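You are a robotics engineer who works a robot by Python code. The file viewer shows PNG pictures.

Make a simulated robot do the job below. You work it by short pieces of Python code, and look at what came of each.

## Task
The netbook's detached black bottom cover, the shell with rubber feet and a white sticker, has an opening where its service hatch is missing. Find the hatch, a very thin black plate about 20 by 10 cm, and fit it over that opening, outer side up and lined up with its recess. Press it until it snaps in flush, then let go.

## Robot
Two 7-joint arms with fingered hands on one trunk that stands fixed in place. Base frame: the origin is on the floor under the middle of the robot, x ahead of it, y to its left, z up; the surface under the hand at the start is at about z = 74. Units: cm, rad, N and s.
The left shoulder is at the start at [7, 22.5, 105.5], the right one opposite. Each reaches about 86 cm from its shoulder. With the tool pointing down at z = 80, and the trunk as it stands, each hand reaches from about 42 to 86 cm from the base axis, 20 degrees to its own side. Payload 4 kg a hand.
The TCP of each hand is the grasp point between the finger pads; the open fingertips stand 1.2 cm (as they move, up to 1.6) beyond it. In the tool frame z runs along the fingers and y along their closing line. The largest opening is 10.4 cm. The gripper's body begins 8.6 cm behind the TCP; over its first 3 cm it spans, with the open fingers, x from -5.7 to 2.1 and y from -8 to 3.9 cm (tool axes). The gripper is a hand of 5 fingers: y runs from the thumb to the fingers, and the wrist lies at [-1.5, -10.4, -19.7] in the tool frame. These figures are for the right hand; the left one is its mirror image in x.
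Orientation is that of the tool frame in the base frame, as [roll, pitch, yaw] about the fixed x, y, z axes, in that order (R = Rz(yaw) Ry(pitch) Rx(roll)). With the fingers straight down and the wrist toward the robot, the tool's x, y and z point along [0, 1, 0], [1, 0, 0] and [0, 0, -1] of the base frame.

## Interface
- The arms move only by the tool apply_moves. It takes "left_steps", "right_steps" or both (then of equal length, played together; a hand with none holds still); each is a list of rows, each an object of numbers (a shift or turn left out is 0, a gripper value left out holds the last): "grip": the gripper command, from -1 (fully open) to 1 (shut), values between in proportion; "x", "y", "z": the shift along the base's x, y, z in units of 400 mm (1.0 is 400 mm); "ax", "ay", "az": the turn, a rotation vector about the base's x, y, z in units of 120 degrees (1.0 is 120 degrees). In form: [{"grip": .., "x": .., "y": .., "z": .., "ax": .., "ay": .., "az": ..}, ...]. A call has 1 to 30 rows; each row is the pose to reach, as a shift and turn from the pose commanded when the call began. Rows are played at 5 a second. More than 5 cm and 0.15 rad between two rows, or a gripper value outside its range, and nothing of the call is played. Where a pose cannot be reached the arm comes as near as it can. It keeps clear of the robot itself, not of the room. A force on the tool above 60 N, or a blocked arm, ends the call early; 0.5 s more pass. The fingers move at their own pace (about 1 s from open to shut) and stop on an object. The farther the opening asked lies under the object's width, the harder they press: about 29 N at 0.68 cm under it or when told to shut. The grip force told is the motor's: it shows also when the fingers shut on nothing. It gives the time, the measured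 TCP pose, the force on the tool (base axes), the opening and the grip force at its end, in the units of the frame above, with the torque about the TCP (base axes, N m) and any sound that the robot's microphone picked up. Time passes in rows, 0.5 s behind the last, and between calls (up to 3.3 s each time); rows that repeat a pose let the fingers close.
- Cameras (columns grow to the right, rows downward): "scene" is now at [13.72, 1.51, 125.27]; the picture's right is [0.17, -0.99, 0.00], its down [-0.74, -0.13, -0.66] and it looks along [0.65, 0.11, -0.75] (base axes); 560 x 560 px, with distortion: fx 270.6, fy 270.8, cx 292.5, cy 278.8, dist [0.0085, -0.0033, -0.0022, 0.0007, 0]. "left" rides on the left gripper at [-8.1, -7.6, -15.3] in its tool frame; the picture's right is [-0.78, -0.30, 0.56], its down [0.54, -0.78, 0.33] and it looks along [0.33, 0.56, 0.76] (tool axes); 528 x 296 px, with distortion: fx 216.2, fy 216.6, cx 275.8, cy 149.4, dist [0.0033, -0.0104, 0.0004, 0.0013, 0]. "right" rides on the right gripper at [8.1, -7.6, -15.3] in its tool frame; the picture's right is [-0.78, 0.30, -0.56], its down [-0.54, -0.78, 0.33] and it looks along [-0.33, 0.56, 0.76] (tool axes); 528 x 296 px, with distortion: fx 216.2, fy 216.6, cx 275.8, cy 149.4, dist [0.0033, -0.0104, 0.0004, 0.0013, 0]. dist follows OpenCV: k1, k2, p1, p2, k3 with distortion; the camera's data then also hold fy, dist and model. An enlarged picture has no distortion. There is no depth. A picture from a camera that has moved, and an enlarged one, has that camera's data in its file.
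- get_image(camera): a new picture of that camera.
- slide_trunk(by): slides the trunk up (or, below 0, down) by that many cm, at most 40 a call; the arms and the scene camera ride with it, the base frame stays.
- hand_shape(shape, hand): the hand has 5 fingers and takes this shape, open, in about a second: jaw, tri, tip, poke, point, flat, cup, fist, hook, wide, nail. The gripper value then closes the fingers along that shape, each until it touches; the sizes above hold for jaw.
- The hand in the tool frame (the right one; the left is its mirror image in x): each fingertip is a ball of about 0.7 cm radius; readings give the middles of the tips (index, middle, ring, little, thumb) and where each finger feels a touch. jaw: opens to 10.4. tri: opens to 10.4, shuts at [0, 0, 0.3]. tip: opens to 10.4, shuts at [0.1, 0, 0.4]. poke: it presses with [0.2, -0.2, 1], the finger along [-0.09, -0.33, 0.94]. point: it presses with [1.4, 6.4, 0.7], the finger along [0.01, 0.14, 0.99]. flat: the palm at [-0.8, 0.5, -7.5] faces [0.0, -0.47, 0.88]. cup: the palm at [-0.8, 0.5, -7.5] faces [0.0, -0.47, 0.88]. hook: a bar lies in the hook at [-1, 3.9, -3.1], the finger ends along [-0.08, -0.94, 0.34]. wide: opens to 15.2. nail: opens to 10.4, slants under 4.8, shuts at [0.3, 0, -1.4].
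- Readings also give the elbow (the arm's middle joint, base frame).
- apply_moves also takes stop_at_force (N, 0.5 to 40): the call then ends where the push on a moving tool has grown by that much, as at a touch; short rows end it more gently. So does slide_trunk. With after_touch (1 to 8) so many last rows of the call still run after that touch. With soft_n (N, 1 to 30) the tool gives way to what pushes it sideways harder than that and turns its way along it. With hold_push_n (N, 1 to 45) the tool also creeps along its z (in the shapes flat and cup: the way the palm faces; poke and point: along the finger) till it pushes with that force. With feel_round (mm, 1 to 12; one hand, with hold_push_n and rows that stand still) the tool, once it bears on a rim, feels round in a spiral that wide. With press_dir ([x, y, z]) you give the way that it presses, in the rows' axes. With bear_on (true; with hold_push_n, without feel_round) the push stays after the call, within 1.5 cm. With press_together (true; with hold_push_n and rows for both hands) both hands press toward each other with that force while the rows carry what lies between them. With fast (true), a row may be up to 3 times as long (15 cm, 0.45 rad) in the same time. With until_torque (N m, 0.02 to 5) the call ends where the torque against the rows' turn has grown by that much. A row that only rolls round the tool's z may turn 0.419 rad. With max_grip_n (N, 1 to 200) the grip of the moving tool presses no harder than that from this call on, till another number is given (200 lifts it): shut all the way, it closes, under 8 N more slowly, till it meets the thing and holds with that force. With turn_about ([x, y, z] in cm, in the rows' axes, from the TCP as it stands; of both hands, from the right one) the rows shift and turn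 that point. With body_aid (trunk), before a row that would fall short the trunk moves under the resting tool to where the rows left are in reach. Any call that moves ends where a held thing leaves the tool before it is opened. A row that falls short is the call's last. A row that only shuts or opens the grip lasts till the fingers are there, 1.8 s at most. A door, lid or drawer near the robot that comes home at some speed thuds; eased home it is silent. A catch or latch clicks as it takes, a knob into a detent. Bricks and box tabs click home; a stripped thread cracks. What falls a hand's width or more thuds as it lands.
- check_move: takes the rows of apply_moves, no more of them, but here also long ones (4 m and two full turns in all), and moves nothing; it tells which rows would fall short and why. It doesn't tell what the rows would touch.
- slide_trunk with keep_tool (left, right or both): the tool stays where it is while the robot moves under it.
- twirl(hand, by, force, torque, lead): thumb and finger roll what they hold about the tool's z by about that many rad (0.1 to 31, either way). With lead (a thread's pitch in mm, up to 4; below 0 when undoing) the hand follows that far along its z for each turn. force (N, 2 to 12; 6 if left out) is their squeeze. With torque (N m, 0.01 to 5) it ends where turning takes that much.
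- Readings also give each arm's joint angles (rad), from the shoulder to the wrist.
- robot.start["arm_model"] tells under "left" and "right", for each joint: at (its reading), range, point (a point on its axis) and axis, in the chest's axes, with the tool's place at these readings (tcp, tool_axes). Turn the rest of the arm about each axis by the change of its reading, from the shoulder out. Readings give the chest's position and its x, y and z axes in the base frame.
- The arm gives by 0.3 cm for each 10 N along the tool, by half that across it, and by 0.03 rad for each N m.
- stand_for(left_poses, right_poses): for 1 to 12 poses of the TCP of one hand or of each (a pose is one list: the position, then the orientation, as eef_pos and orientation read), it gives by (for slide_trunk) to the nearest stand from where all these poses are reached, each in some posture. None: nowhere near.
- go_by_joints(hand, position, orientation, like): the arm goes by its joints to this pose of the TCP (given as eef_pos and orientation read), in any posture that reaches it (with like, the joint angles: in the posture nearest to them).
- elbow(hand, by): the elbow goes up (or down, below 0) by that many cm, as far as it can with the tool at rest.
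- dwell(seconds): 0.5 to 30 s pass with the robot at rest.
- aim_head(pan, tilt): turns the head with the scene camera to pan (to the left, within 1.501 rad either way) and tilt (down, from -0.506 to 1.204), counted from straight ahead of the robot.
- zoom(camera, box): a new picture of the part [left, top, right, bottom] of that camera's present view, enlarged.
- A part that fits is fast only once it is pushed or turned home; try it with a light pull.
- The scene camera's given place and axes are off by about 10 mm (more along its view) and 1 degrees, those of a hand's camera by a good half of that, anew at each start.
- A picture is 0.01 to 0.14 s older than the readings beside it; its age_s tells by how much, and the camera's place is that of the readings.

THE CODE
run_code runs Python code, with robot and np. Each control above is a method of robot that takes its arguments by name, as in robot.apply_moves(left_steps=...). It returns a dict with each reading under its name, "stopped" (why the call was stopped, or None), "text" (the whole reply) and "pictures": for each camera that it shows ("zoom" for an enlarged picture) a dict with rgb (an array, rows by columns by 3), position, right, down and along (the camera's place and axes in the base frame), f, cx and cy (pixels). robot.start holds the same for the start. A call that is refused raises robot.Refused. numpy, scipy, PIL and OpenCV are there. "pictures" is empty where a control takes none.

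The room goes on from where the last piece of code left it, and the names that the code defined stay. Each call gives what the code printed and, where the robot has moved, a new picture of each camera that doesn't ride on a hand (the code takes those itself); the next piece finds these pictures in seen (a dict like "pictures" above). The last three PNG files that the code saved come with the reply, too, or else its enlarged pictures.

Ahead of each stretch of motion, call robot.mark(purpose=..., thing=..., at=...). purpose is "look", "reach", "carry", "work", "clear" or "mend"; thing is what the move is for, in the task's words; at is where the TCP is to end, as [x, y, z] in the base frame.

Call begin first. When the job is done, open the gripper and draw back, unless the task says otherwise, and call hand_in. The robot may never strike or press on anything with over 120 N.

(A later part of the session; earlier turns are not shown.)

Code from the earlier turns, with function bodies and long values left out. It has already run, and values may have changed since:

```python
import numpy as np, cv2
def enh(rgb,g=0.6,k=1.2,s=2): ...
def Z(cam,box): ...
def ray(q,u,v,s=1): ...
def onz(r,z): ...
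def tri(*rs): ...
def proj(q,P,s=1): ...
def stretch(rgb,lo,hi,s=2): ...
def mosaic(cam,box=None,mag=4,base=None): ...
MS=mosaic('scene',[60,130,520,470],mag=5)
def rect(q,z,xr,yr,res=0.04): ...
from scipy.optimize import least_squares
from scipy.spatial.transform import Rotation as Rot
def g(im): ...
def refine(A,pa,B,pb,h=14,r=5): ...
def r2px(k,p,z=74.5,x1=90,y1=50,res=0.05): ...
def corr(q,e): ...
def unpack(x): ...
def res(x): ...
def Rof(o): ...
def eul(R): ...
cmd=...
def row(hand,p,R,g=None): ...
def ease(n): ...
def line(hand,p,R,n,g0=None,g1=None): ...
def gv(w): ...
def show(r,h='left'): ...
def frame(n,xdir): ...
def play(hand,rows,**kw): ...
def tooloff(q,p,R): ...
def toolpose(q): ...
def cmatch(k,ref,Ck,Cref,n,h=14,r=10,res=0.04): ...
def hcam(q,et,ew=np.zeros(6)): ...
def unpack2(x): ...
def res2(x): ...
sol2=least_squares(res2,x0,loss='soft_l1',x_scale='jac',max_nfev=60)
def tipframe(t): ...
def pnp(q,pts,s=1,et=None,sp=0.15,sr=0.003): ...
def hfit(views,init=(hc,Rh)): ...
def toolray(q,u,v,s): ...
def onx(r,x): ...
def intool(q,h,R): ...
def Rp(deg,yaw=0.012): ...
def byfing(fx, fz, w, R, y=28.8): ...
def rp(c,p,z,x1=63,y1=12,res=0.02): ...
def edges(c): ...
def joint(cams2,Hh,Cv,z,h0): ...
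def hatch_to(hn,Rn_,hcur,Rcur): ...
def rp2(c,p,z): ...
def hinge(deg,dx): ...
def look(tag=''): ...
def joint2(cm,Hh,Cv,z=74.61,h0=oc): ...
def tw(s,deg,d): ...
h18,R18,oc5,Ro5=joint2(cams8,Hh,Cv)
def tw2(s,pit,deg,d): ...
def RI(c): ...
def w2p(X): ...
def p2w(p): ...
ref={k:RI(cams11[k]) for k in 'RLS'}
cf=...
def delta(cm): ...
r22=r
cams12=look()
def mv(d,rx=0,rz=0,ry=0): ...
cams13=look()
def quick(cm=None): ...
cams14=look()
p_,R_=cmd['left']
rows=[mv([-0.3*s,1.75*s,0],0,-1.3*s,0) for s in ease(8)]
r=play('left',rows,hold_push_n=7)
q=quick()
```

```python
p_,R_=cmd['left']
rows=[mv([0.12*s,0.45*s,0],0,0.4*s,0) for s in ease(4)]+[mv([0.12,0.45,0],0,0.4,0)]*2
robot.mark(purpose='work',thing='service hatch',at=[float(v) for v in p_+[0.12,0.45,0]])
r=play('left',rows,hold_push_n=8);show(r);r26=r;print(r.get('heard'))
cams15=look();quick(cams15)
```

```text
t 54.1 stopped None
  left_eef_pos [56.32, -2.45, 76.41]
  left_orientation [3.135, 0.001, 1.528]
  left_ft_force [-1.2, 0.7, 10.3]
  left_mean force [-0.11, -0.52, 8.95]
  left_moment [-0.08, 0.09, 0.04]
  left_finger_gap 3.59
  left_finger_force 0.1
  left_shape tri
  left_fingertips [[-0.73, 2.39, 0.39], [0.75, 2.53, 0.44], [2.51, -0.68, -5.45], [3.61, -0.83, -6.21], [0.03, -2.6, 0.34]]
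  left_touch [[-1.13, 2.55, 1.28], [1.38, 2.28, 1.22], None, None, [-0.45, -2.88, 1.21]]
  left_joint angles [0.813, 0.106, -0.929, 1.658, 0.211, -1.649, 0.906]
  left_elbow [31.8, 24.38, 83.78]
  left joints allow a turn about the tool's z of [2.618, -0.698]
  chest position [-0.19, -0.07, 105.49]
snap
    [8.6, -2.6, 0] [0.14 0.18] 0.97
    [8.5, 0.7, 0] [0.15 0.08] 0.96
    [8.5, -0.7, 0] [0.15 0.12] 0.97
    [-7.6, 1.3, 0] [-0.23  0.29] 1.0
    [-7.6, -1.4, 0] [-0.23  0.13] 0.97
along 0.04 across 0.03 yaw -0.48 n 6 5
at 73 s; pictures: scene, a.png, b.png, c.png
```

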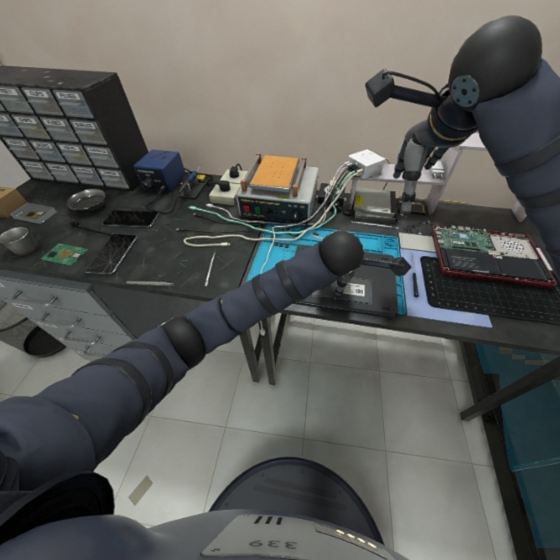

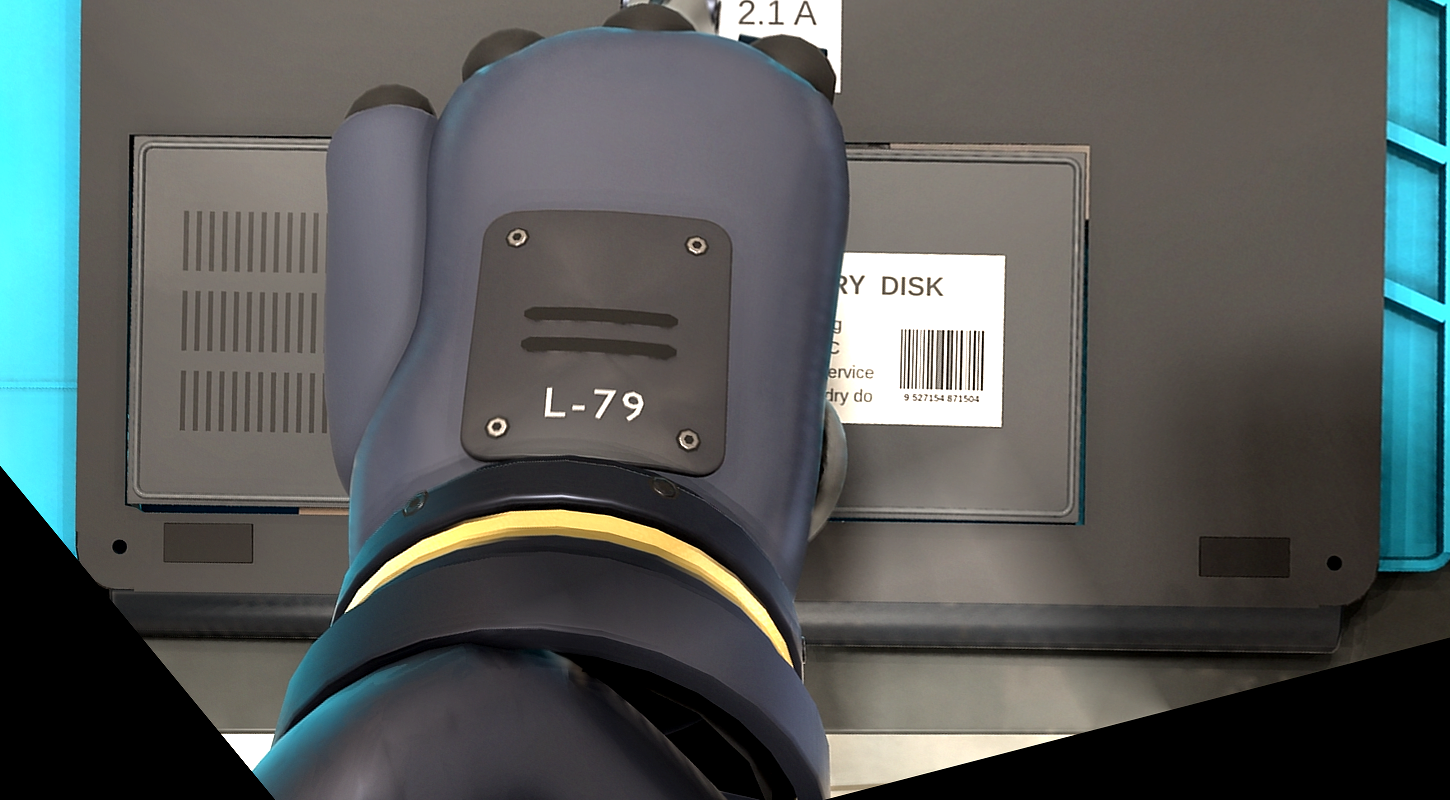

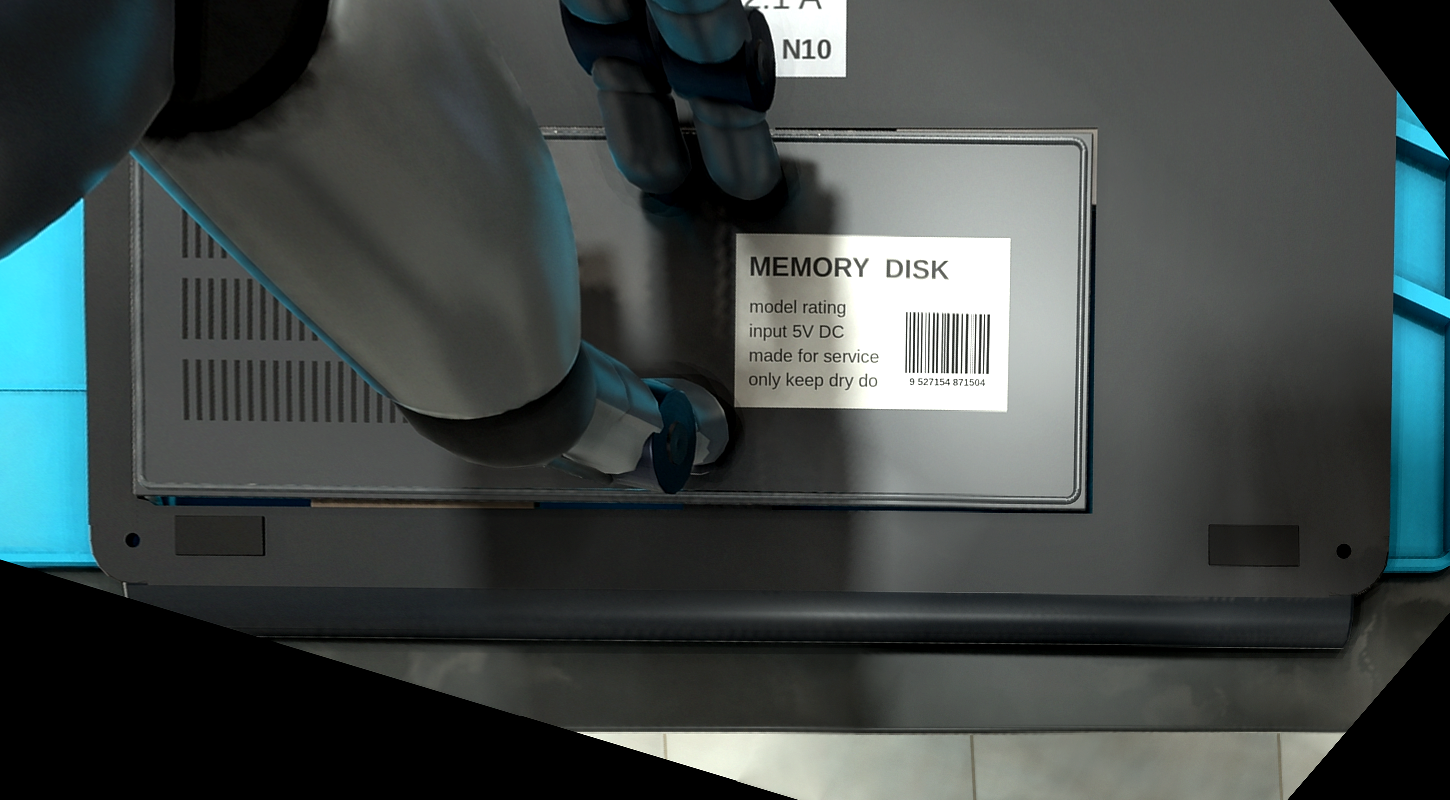

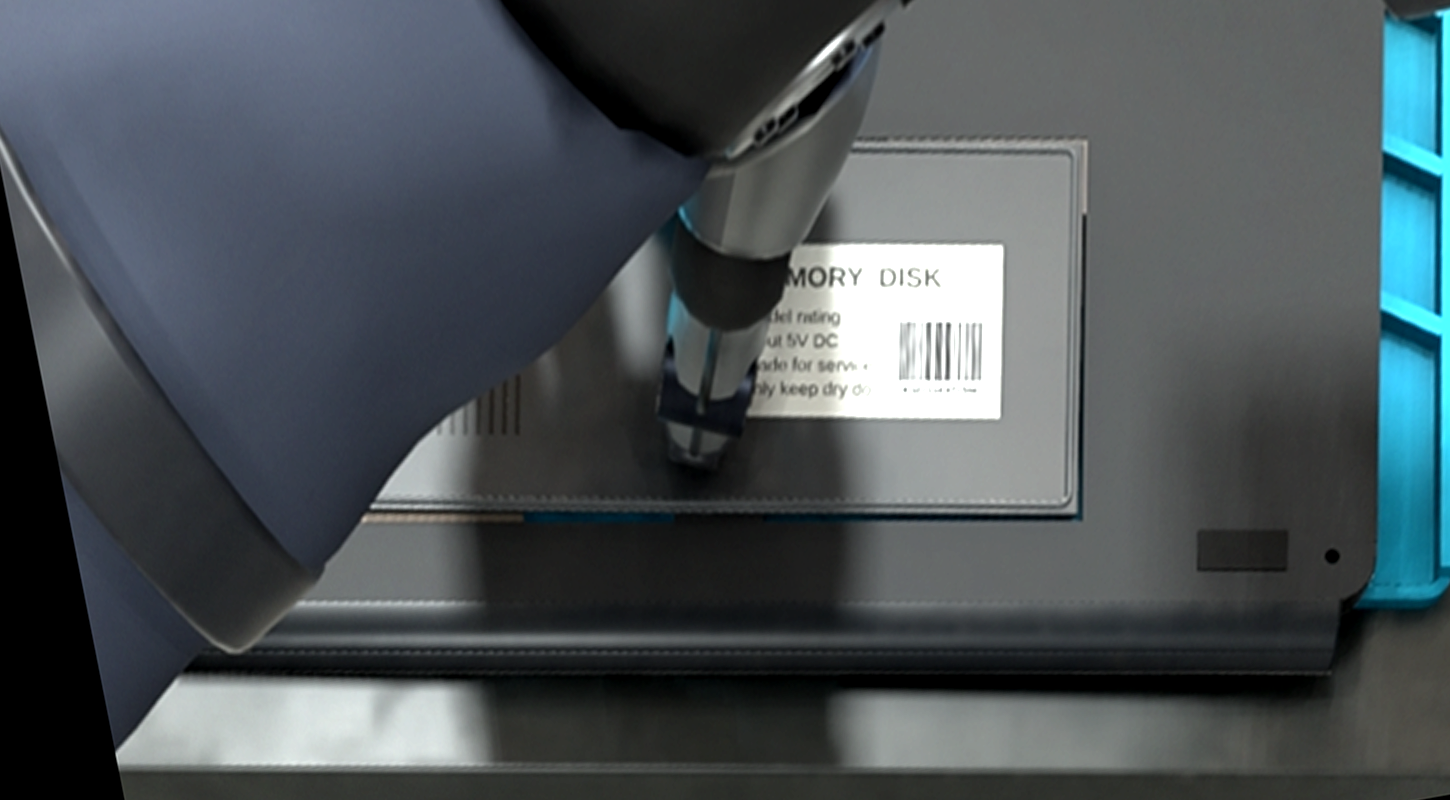

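```python
p_,R_=cmd['left']
rows=[mv([0,0,d]) for d in (0.1,0.22,0.35,0.55,0.9,1.5,2.1,2.4)]
robot.mark(purpose='clear',thing='service hatch',at=[float(v) for v in p_+[0,0,2.1]])
r=play('left',rows);show(r);r27=r;print(r.get('heard'))
cmd['left']=(np.array(r['left_eef_pos']),Rof(r['left_orientation']))
z=robot.zoom(camera='right',box=[0,130,215,296]);print(z['text'][:600],z.get('heard'))
stretch(rect(corr(z['pictures']['zoom'],sol2.x[12:18]),74.61,(47,63),(-17,12),0.02)[0],10,150,1).save('a.png')
z=robot.zoom(camera='left',box=[180,100,440,296]);print(z.get('time'),z.get('heard'))
stretch(rect(hcam(z['pictures']['zoom'],sol2.x[6:12]),74.61,(47,63),(-17,12),0.02)[0],10,150,1).save('b.png')
```

```text
t 75.5 stopped None
  left_eef_pos [56.51, -2.2, 78.22]
  left_orientation [3.139, -0.004, 1.53]
  left_ft_force [-0.5, -0.3, -1.0]
  left_moment [-0.01, 0.03, 0.03]
  left_finger_gap 3.71
  left_finger_force 0.1
  left_shape tri
  left_fingertips [[-0.87, 2.41, 0.38], [0.75, 2.53, 0.44], [2.51, -0.68, -5.45], [3.61, -0.83, -6.21], [0.03, -2.6, 0.34]]
  left_joint angles [0.843, 0.094, -0.908, 1.674, 0.227, -1.698, 0.894]
  left_elbow [32.29, 24.0, 84.21]
  left joints allow a turn about the tool's z of [2.618, -0.698]
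  chest position [-0.11, -0.08, 105.49]
None
1.70 times; it has an f, cx and cy of its own None
None None
at 76 s; pictures: scene, a.png, b.png
```

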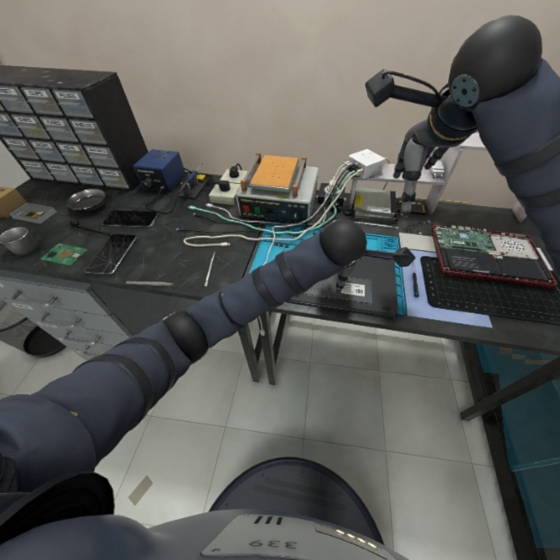

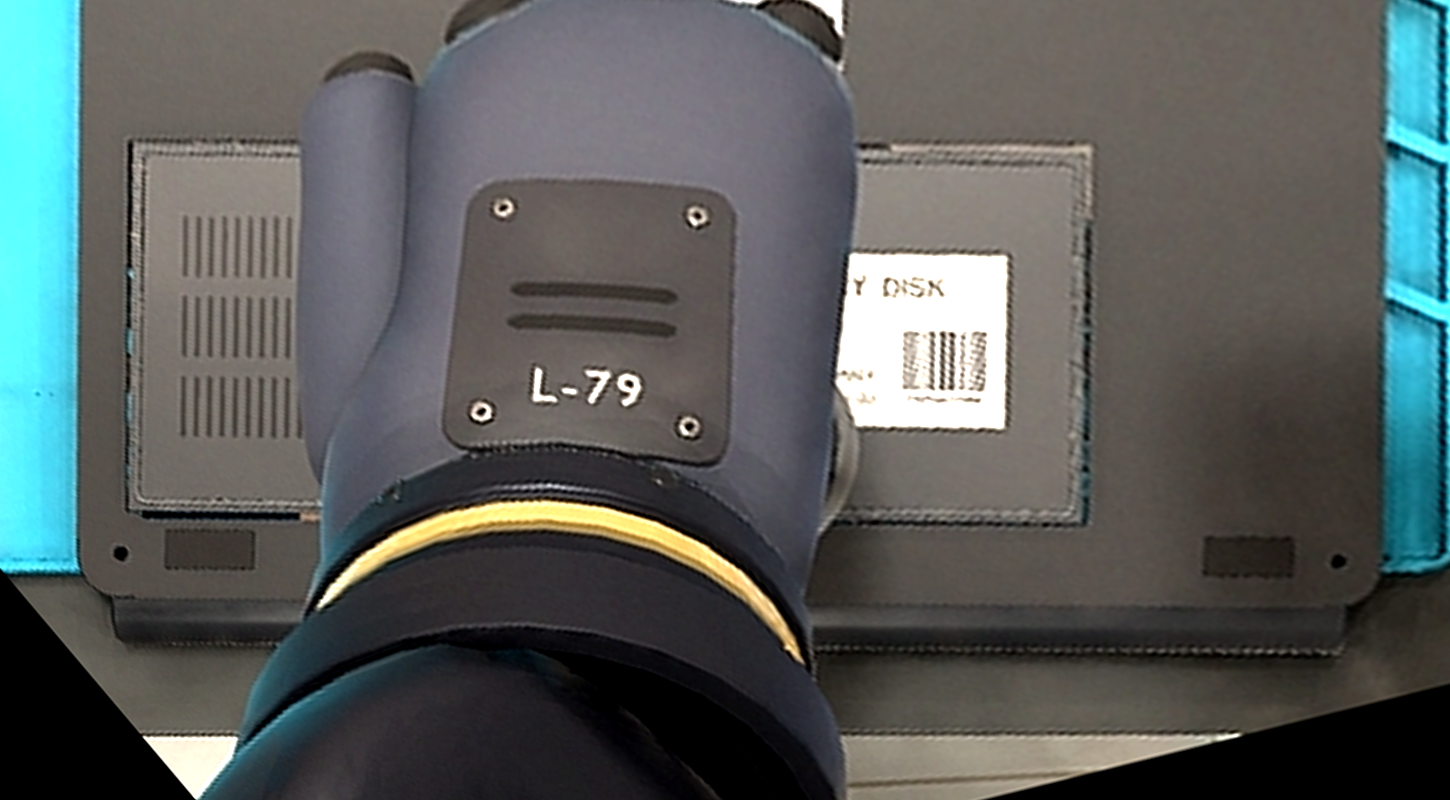

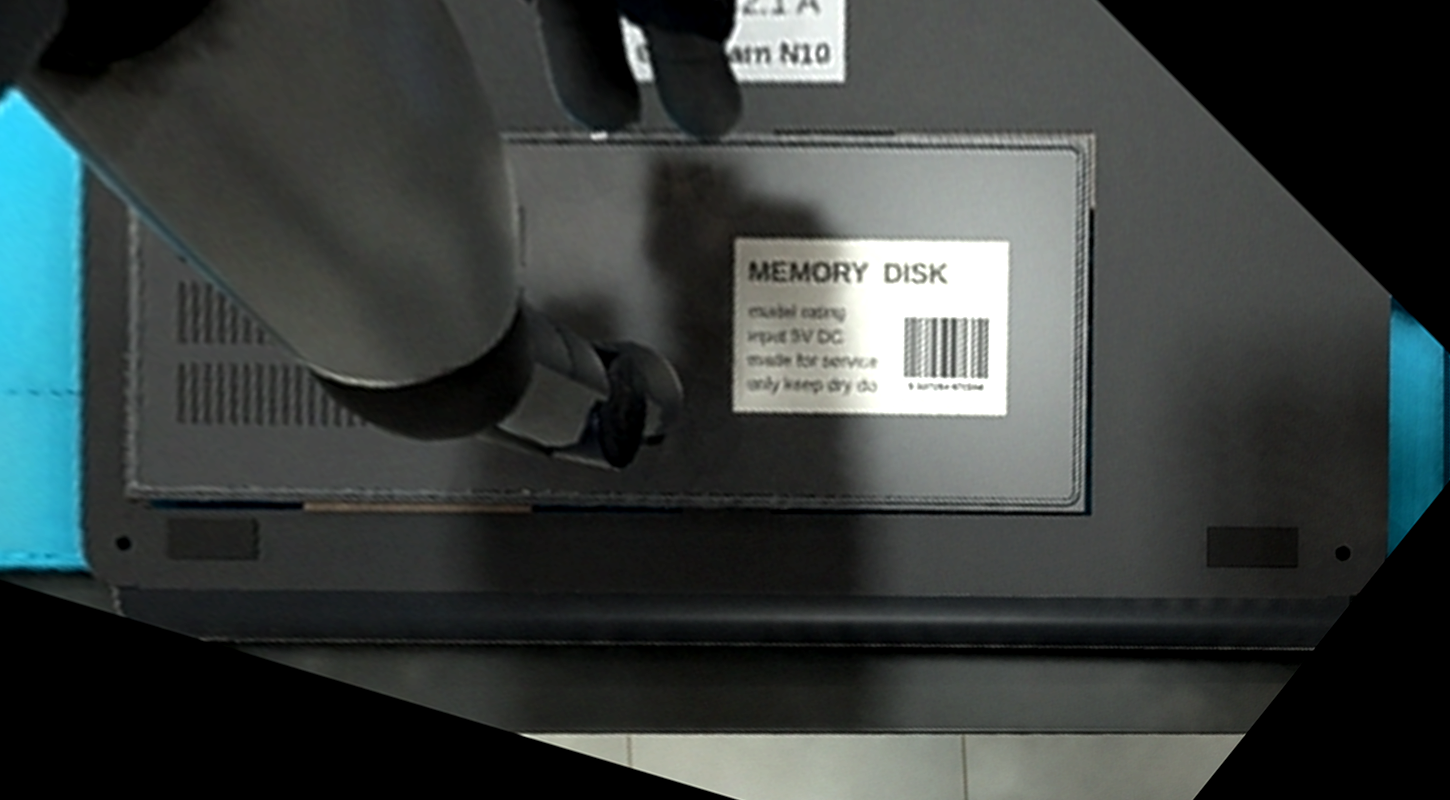

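```python
p_,R_=cmd['left']
pe=np.array([51.0,24.0,88.0]);Re=frame([-0.1,0,1],[0,1,0]);rv=Rot.from_matrix(Re@R_.T).as_rotvec()
n=11;rows=[]
for i in range(1,n+1):
    t=i/n;s=t*t*(3-2*t);tz=min(1,t*1.4);sz=tz*tz*(3-2*tz)
    rows.append(row('left',p_+(pe-p_)*np.array([s,s,sz]),Rot.from_rotvec(rv*s).as_matrix()@R_,gv(min(10.4,3.6+6.8*t*1.3))))
chk=robot.check_move(left_steps=rows);print(chk['text'])
if 'every row is in reach' in chk['text']:
    robot.mark(purpose='clear',thing='service hatch',at=[float(v) for v in pe])
    r=play('left',rows);show(r);print(r.get('heard'))
    za=Z('right',[0,130,215,296]);zb=Z('scene',[283,235,403,330]);zc3=Z('right',[0,130,215,296])
    stretch(rect(corr(za,sol2.x[12:18]),74.61,(47,63),(-17,12),0.02)[0],10,150,1).save('a.png');enh(zb['rgb']).save('b.png')
    stretch(rect(corr(zc3,sol2.x[12:18]),74.61,(47,63),(-17,12),0.02)[0],10,150,1).save('c.png')
```

```text
every row is in reach
left fingertips at the last pose, as now bent (base frame): [[53.4, 23.0, 87.9], [53.4, 24.7, 87.9], [49.7, 26.5, 93.5], [49.5, 27.6, 94.1], [48.3, 23.9, 87.5]]
t 78.1 stopped None
  left_eef_pos [50.9, 24.06, 88.11]
  left_orientation [3.044, 0.001, 1.571]
  left_ft_force [-0.9, -0.1, -0.5]
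  left_moment [0.02, 0.01, 0.02]
  left_finger_gap 9.96
  left_finger_force 0.0
  left_shape tri
  left_fingertips [[-0.86, 5.71, 0.23], [0.88, 5.85, 0.36], [2.51, -0.68, -5.45], [3.61, -0.83, -6.21], [0.04, -5.99, 0.01]]
  left_joint angles [0.71, 0.836, -0.469, 2.236, 0.712, -1.698, 0.78]
  left_elbow [23.1, 46.57, 89.53]
  left joints allow a turn about the tool's z of [3.84, -1.92]
  chest position [-0.12, -0.05, 105.51]
None
right [0, 130, 215, 296] (296, 528, 3) 367.6 501.4 34.2
scene [283, 235, 403, 330] (560, 560, 3) 1263.7 44.4 262.3
right [0, 130, 215, 296] (296, 528, 3) 367.6 501.4 34.2
at 78 s; pictures: scene, a.png, b.png, c.png
```

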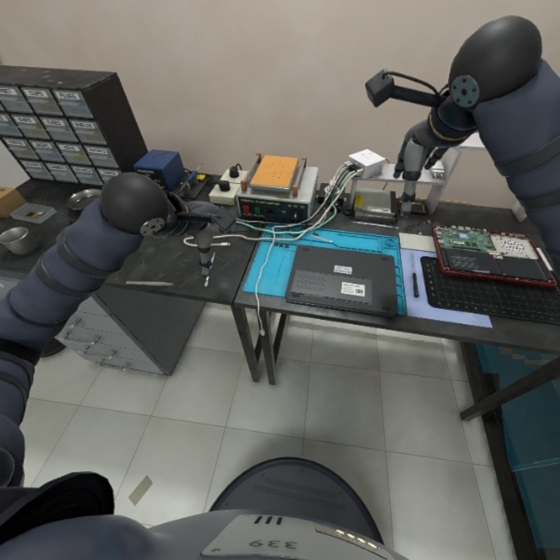

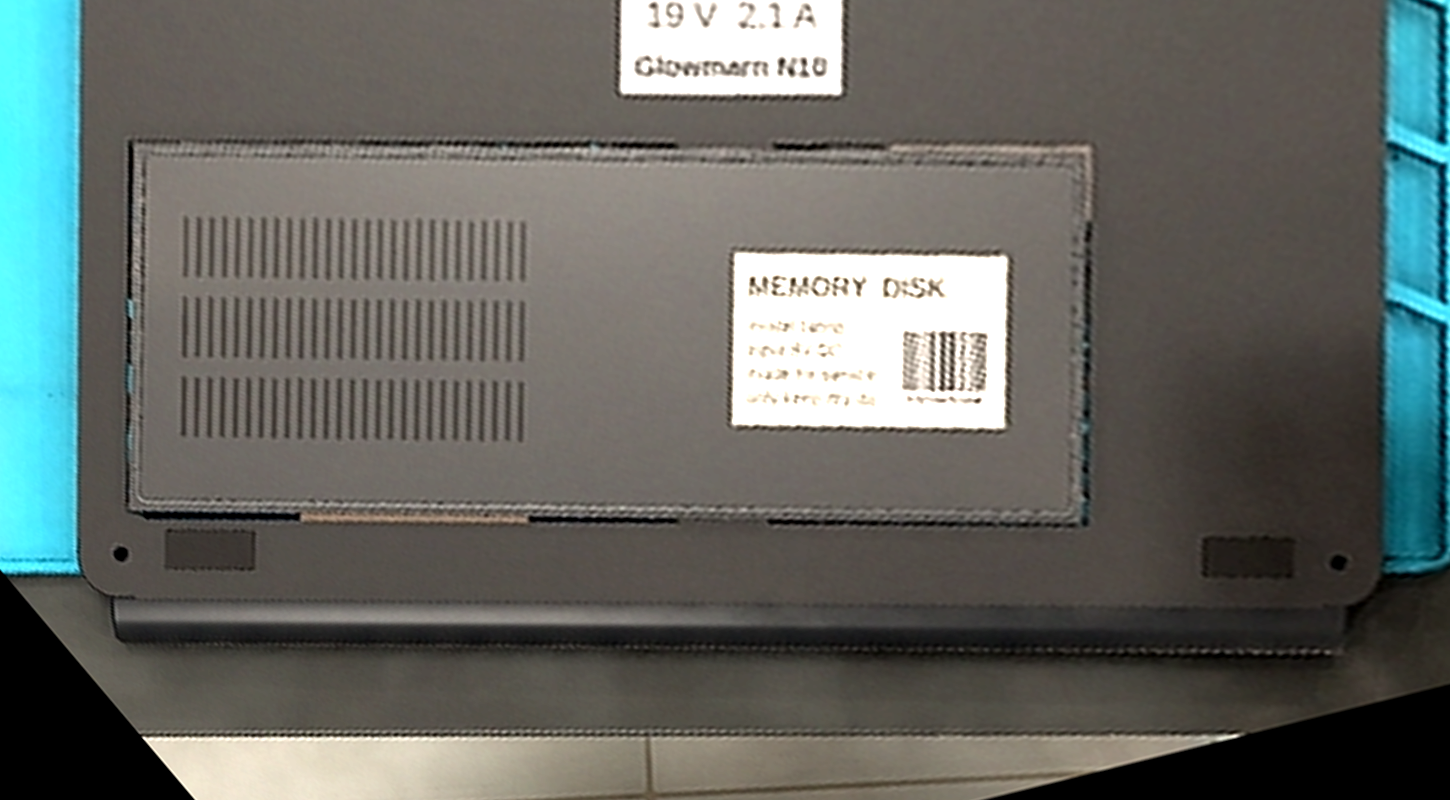

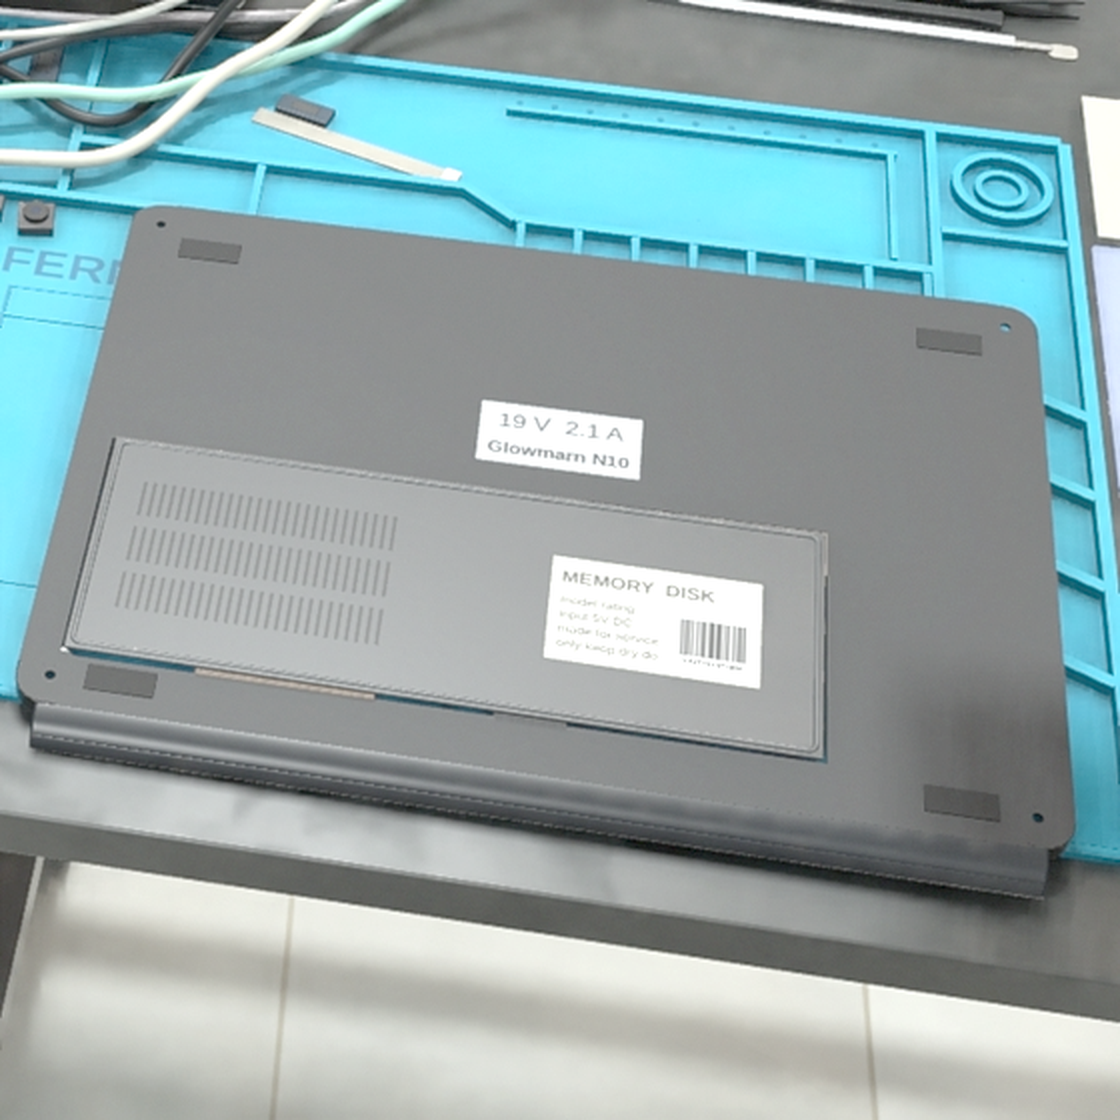

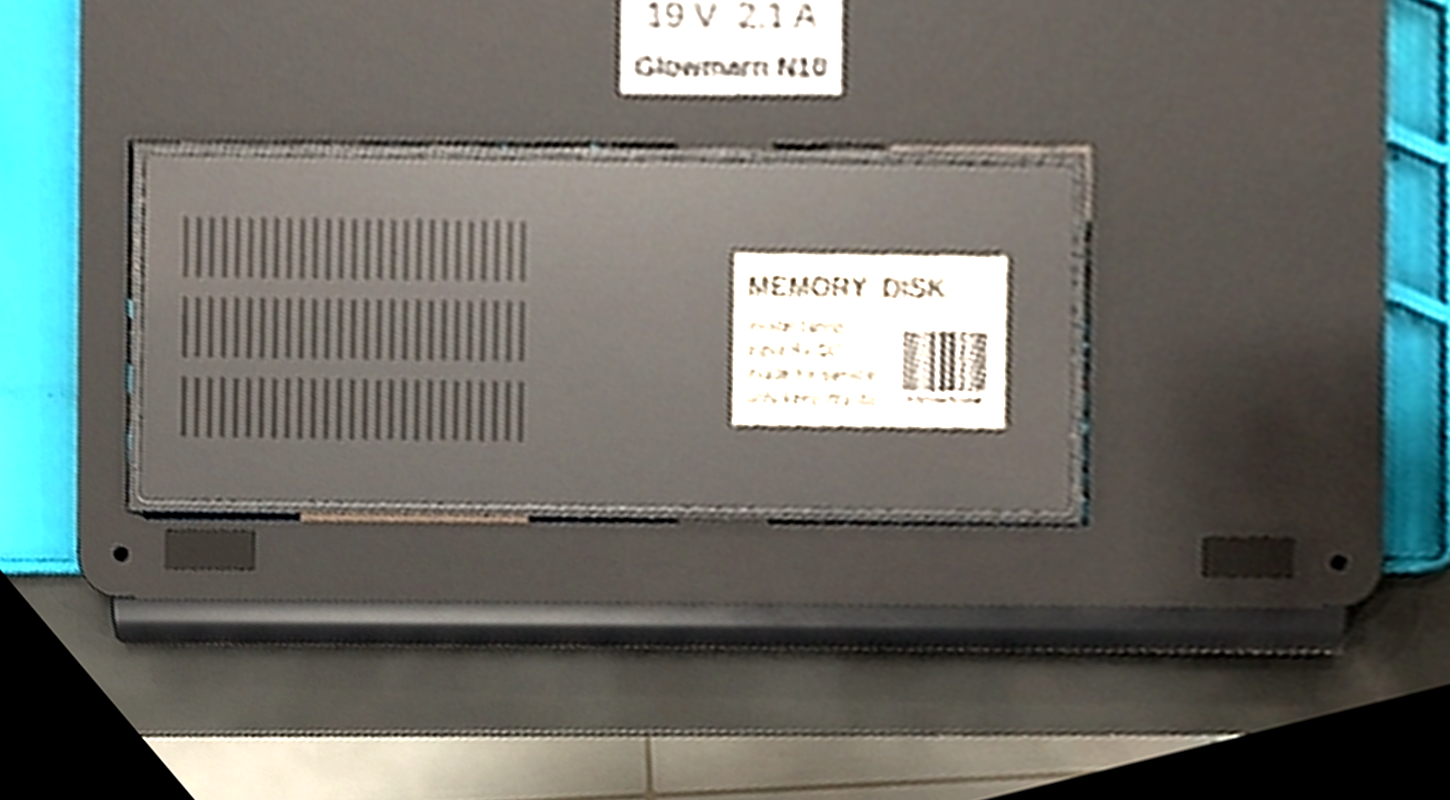

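```python
from PIL import Image
import numpy as np
r1 = robot.zoom(camera="scene", box=[200,200,420,420])
im1 = r1["pictures"]["zoom"]["rgb"]
Image.fromarray(np.asarray(im1).astype(np.uint8)).save("final_zoom.png")
r2 = robot.get_image(camera="scene")
p2 = r2["pictures"]["scene"]
p0 = robot.start["pictures"]["scene"]
print({k:(np.round(p0[k],3).tolist() if k!='rgb' else None) for k in ['position','right','down','along']})
print({k:(np.round(p2[k],3).tolist() if k!='rgb' else None) for k in ['position','right','down','along']})
a = Image.fromarray(np.asarray(p0["rgb"]).astype(np.uint8)).resize((840,840), Image.LANCZOS)
b = Image.fromarray(np.asarray(p2["rgb"]).astype(np.uint8)).resize((840,840), Image.LANCZOS)
c = Image.new("RGB",(1680,840)); c.paste(a,(0,0)); c.paste(b,(840,0)); c.save("final_cmp.png")
print(r2["text"][:1500])
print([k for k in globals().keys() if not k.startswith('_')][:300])
```

```text
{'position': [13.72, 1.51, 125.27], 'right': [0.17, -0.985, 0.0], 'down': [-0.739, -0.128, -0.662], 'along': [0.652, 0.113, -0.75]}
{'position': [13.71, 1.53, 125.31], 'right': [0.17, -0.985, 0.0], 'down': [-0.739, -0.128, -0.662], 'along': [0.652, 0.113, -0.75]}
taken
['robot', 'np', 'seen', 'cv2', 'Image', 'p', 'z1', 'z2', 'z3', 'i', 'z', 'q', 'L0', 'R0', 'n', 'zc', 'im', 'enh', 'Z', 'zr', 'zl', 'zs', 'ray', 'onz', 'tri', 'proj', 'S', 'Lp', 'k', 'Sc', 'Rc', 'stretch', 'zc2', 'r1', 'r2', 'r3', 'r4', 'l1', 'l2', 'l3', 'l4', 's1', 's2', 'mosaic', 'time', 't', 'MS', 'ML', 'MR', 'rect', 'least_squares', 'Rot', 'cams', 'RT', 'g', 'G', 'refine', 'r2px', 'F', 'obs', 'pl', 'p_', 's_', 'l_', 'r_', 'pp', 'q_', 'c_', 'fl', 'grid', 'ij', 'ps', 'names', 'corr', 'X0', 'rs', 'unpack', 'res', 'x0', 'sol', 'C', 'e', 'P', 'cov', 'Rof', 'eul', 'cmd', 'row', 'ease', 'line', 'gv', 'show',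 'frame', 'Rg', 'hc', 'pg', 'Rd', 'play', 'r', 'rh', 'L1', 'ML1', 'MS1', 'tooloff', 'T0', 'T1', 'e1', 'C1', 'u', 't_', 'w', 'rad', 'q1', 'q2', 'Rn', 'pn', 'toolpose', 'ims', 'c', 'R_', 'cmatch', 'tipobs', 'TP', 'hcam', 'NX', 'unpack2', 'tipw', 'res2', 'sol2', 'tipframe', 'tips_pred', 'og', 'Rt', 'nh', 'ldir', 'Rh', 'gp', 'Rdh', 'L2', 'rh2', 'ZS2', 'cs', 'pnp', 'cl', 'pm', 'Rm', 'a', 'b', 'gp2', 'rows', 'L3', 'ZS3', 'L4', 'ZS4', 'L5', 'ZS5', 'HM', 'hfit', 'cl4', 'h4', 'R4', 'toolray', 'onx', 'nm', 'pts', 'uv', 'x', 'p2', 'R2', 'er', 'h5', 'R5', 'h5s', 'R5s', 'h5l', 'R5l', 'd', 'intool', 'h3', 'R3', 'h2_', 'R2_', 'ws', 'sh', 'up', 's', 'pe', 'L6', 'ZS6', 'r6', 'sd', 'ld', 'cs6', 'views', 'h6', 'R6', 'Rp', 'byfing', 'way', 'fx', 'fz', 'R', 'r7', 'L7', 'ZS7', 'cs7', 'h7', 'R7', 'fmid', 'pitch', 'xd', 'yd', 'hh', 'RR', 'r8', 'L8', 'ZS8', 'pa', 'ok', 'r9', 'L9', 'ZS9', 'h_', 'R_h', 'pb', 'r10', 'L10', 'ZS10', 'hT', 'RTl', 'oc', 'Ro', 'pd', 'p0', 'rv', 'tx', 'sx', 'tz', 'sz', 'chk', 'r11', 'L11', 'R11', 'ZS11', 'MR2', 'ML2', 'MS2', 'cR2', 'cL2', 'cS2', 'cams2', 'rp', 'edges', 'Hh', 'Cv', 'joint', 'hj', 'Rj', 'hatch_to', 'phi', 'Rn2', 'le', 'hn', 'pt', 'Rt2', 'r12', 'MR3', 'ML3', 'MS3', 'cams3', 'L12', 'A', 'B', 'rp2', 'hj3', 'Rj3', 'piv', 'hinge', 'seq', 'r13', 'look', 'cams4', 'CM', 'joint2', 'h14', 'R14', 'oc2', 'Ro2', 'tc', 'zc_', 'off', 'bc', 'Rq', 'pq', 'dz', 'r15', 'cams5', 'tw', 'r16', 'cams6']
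at 78 s; pictures: final_zoom.png, final_cmp.png
```

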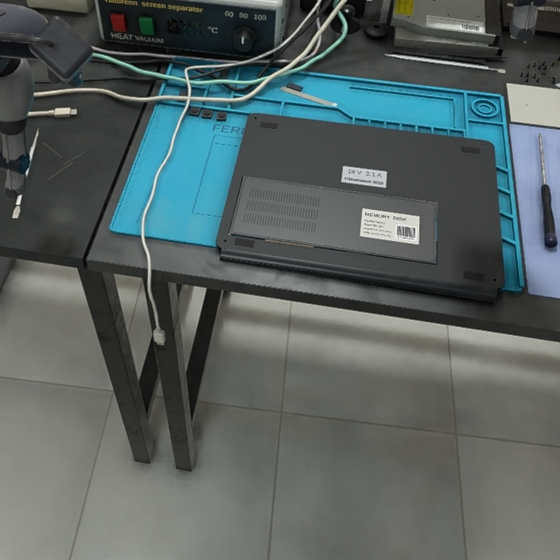

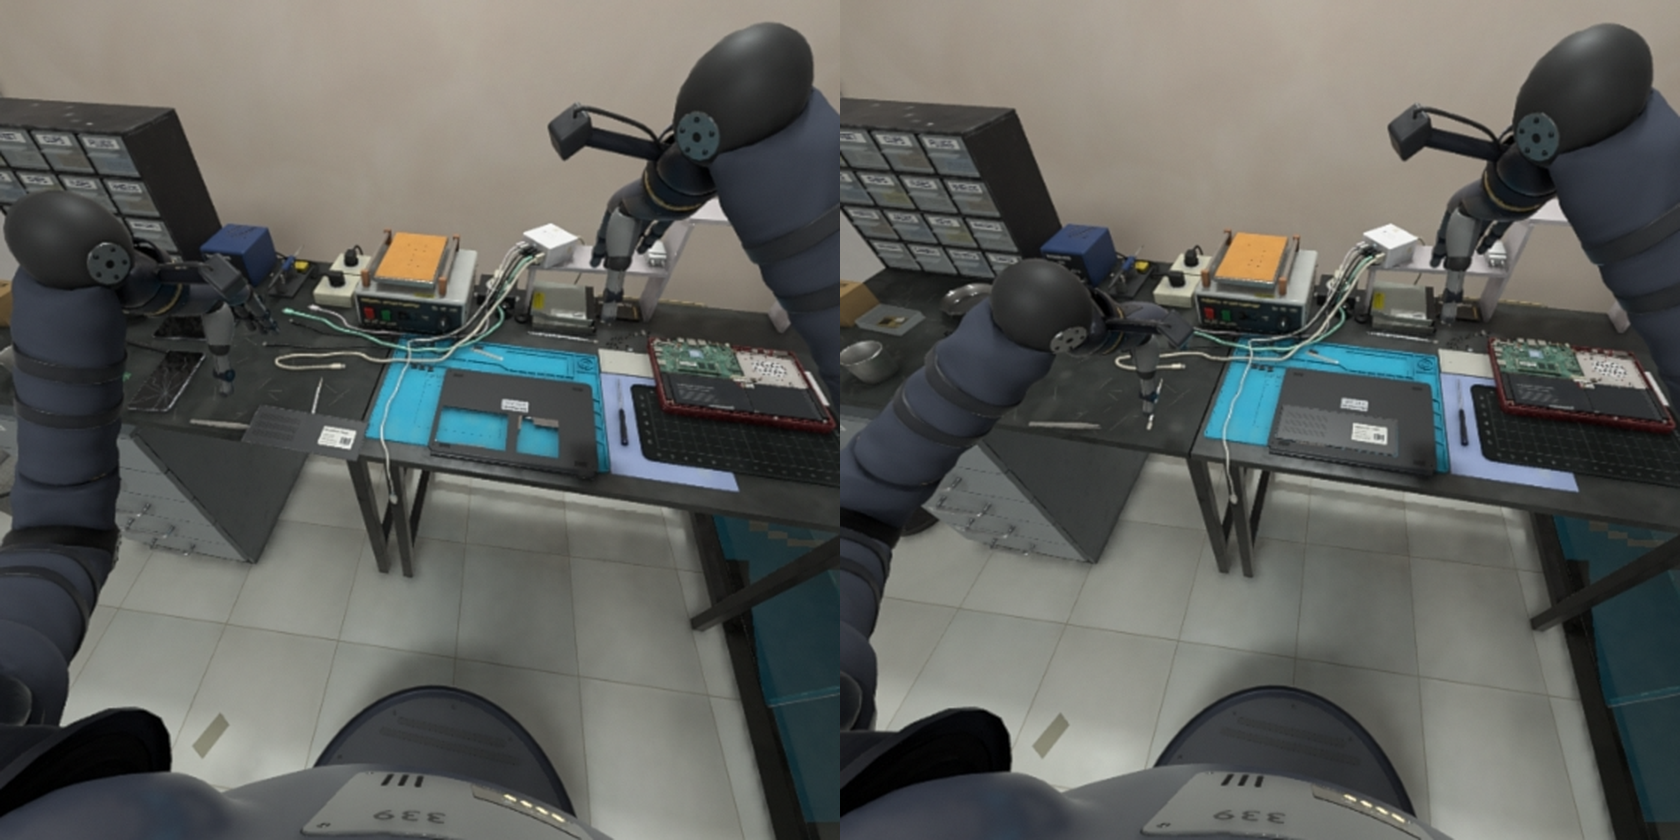

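```python
pa0 = np.asarray(robot.start["pictures"]["scene"]["rgb"]).astype(np.uint8)
pb0 = np.asarray(robot.get_image(camera="scene")["pictures"]["scene"]["rgb"]).astype(np.uint8)
box=(285,215,365,265)
a = Image.fromarray(pa0).crop(box).resize((800,500), Image.BICUBIC)
b = Image.fromarray(pb0).crop(box).resize((800,500), Image.BICUBIC)
c = Image.new("RGB",(1600,500)); c.paste(a,(0,0)); c.paste(b,(800,0)); c.save("rib_cmp.png")
zz = robot.zoom(camera="scene", box=[280,195,375,290])["pictures"]["zoom"]["rgb"]
Image.fromarray(np.asarray(zz).astype(np.uint8)).resize((900,900),Image.BICUBIC).save("rib_now.png")
print(type(MS), getattr(MS,'keys',lambda:None)())
try:
    print({k:(np.shape(v) if k=='rgb' else v) for k,v in MS.items()})
except Exception as ex: print(ex)
zz = robot.zoom(camera="scene", box=[280,230,400,350])["pictures"]["zoom"]["rgb"]
Image.fromarray(np.asarray(zz).astype(np.uint8)).resize((1000,1000),Image.BICUBIC).save("hatch_now.png")
```

```text
<class 'dict'> dict_keys(['rgb', 'position', 'right', 'down', 'along', 'f', 'cx', 'cy'])
{'rgb': (1700, 2300, 3), 'position': array([ 13.72,   1.51, 125.27]), 'right': array([ 0.17 , -0.985,  0.   ]), 'down': array([-0.739, -0.128, -0.662]), 'along': array([ 0.652,  0.113, -0.75 ]), 'f': 1353.0, 'cx': 1162.5, 'cy': 744.0}
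at 78 s; pictures: rib_cmp.png, rib_now.png, hatch_now.png
```

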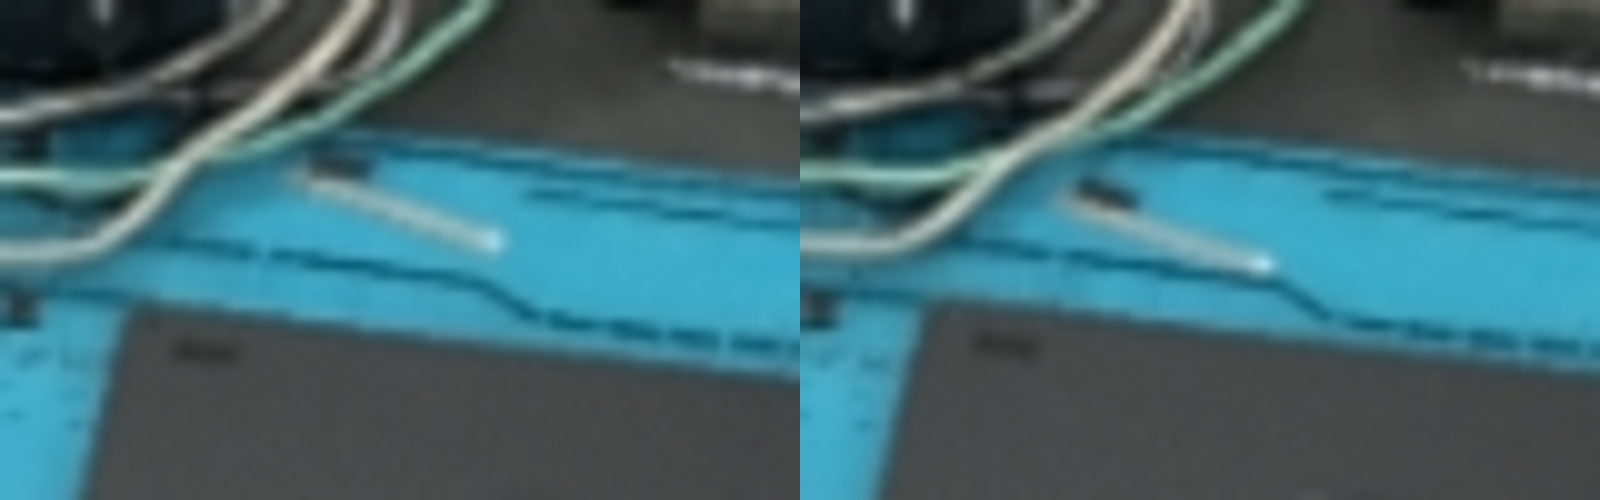

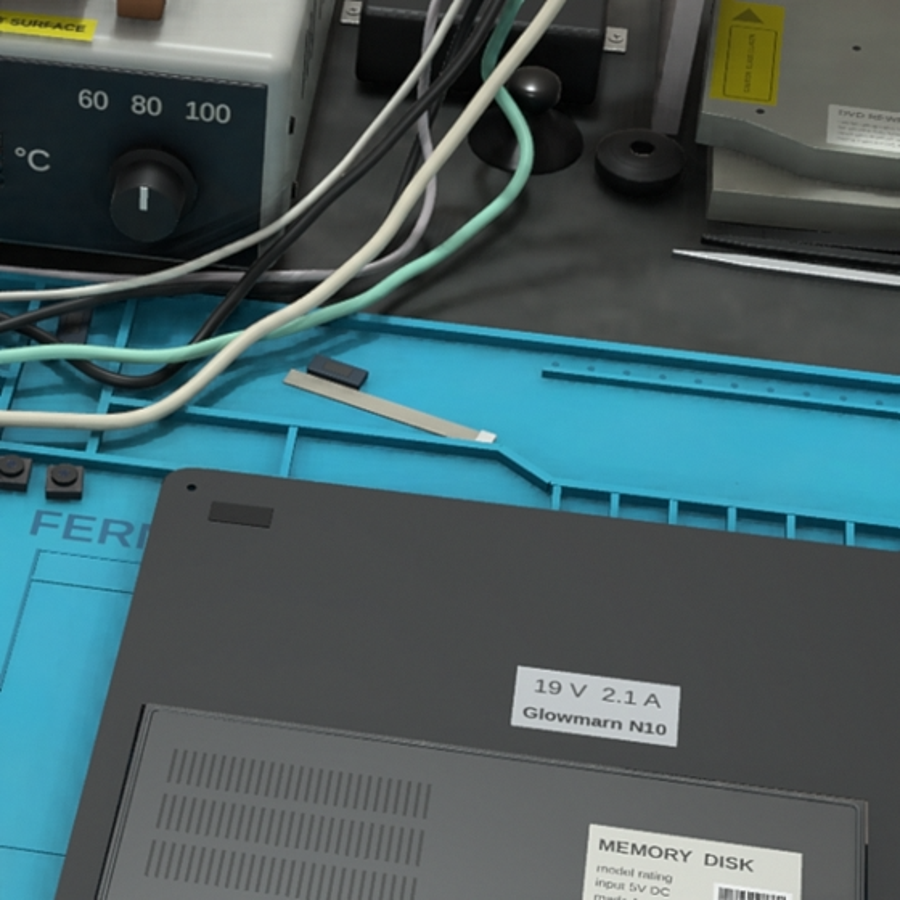

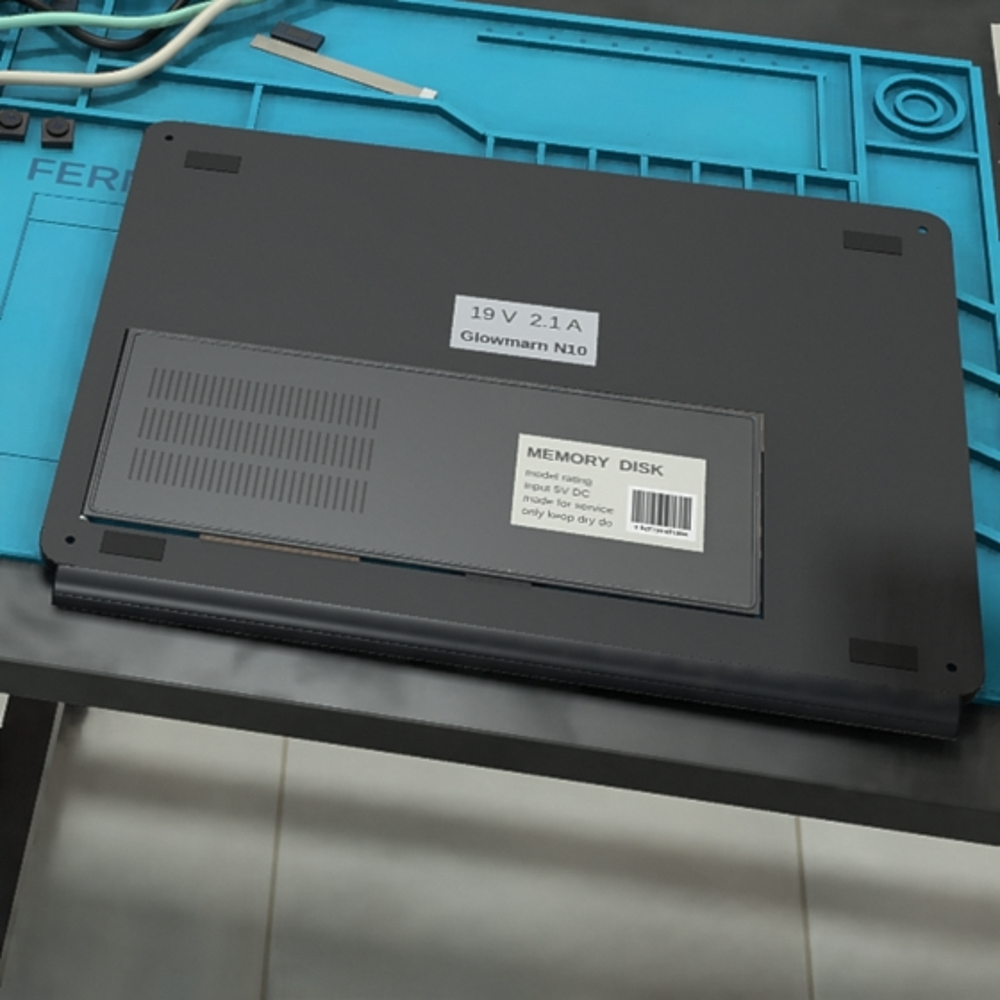

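```python
def topdown(pic, x0,x1,y0,y1,z,s=80):
    xs = np.linspace(x1,x0,int((x1-x0)*s)); ys=np.linspace(y1,y0,int((y1-y0)*s))
    X,Y=np.meshgrid(xs,ys,indexing='ij')
    D=np.stack([X,Y,np.full_like(X,z)],-1)-np.asarray(pic['position'],float)
    al=D@np.asarray(pic['along'],float)
    u=pic['f']*(D@np.asarray(pic['right'],float))/al+pic['cx']
    v=pic['f']*(D@np.asarray(pic['down'],float))/al+pic['cy']
    return cv2.remap(np.asarray(pic['rgb']).astype(np.uint8),u.astype(np.float32),v.astype(np.float32),cv2.INTER_CUBIC)
now = robot.zoom(camera="scene", box=[280,195,375,290])["pictures"]["zoom"]
A_=topdown(MS,71,81,-2,8,74.4); B_=topdown(now,71,81,-2,8,74.4)
o=np.concatenate([A_,B_],1).copy()
for i in range(0,11):
    cv2.line(o,(0,i*80),(12,i*80),(255,0,0),1)
Image.fromarray(o).save("rib_top.png")
```

```text
at 78 s; pictures: rib_top.png
```

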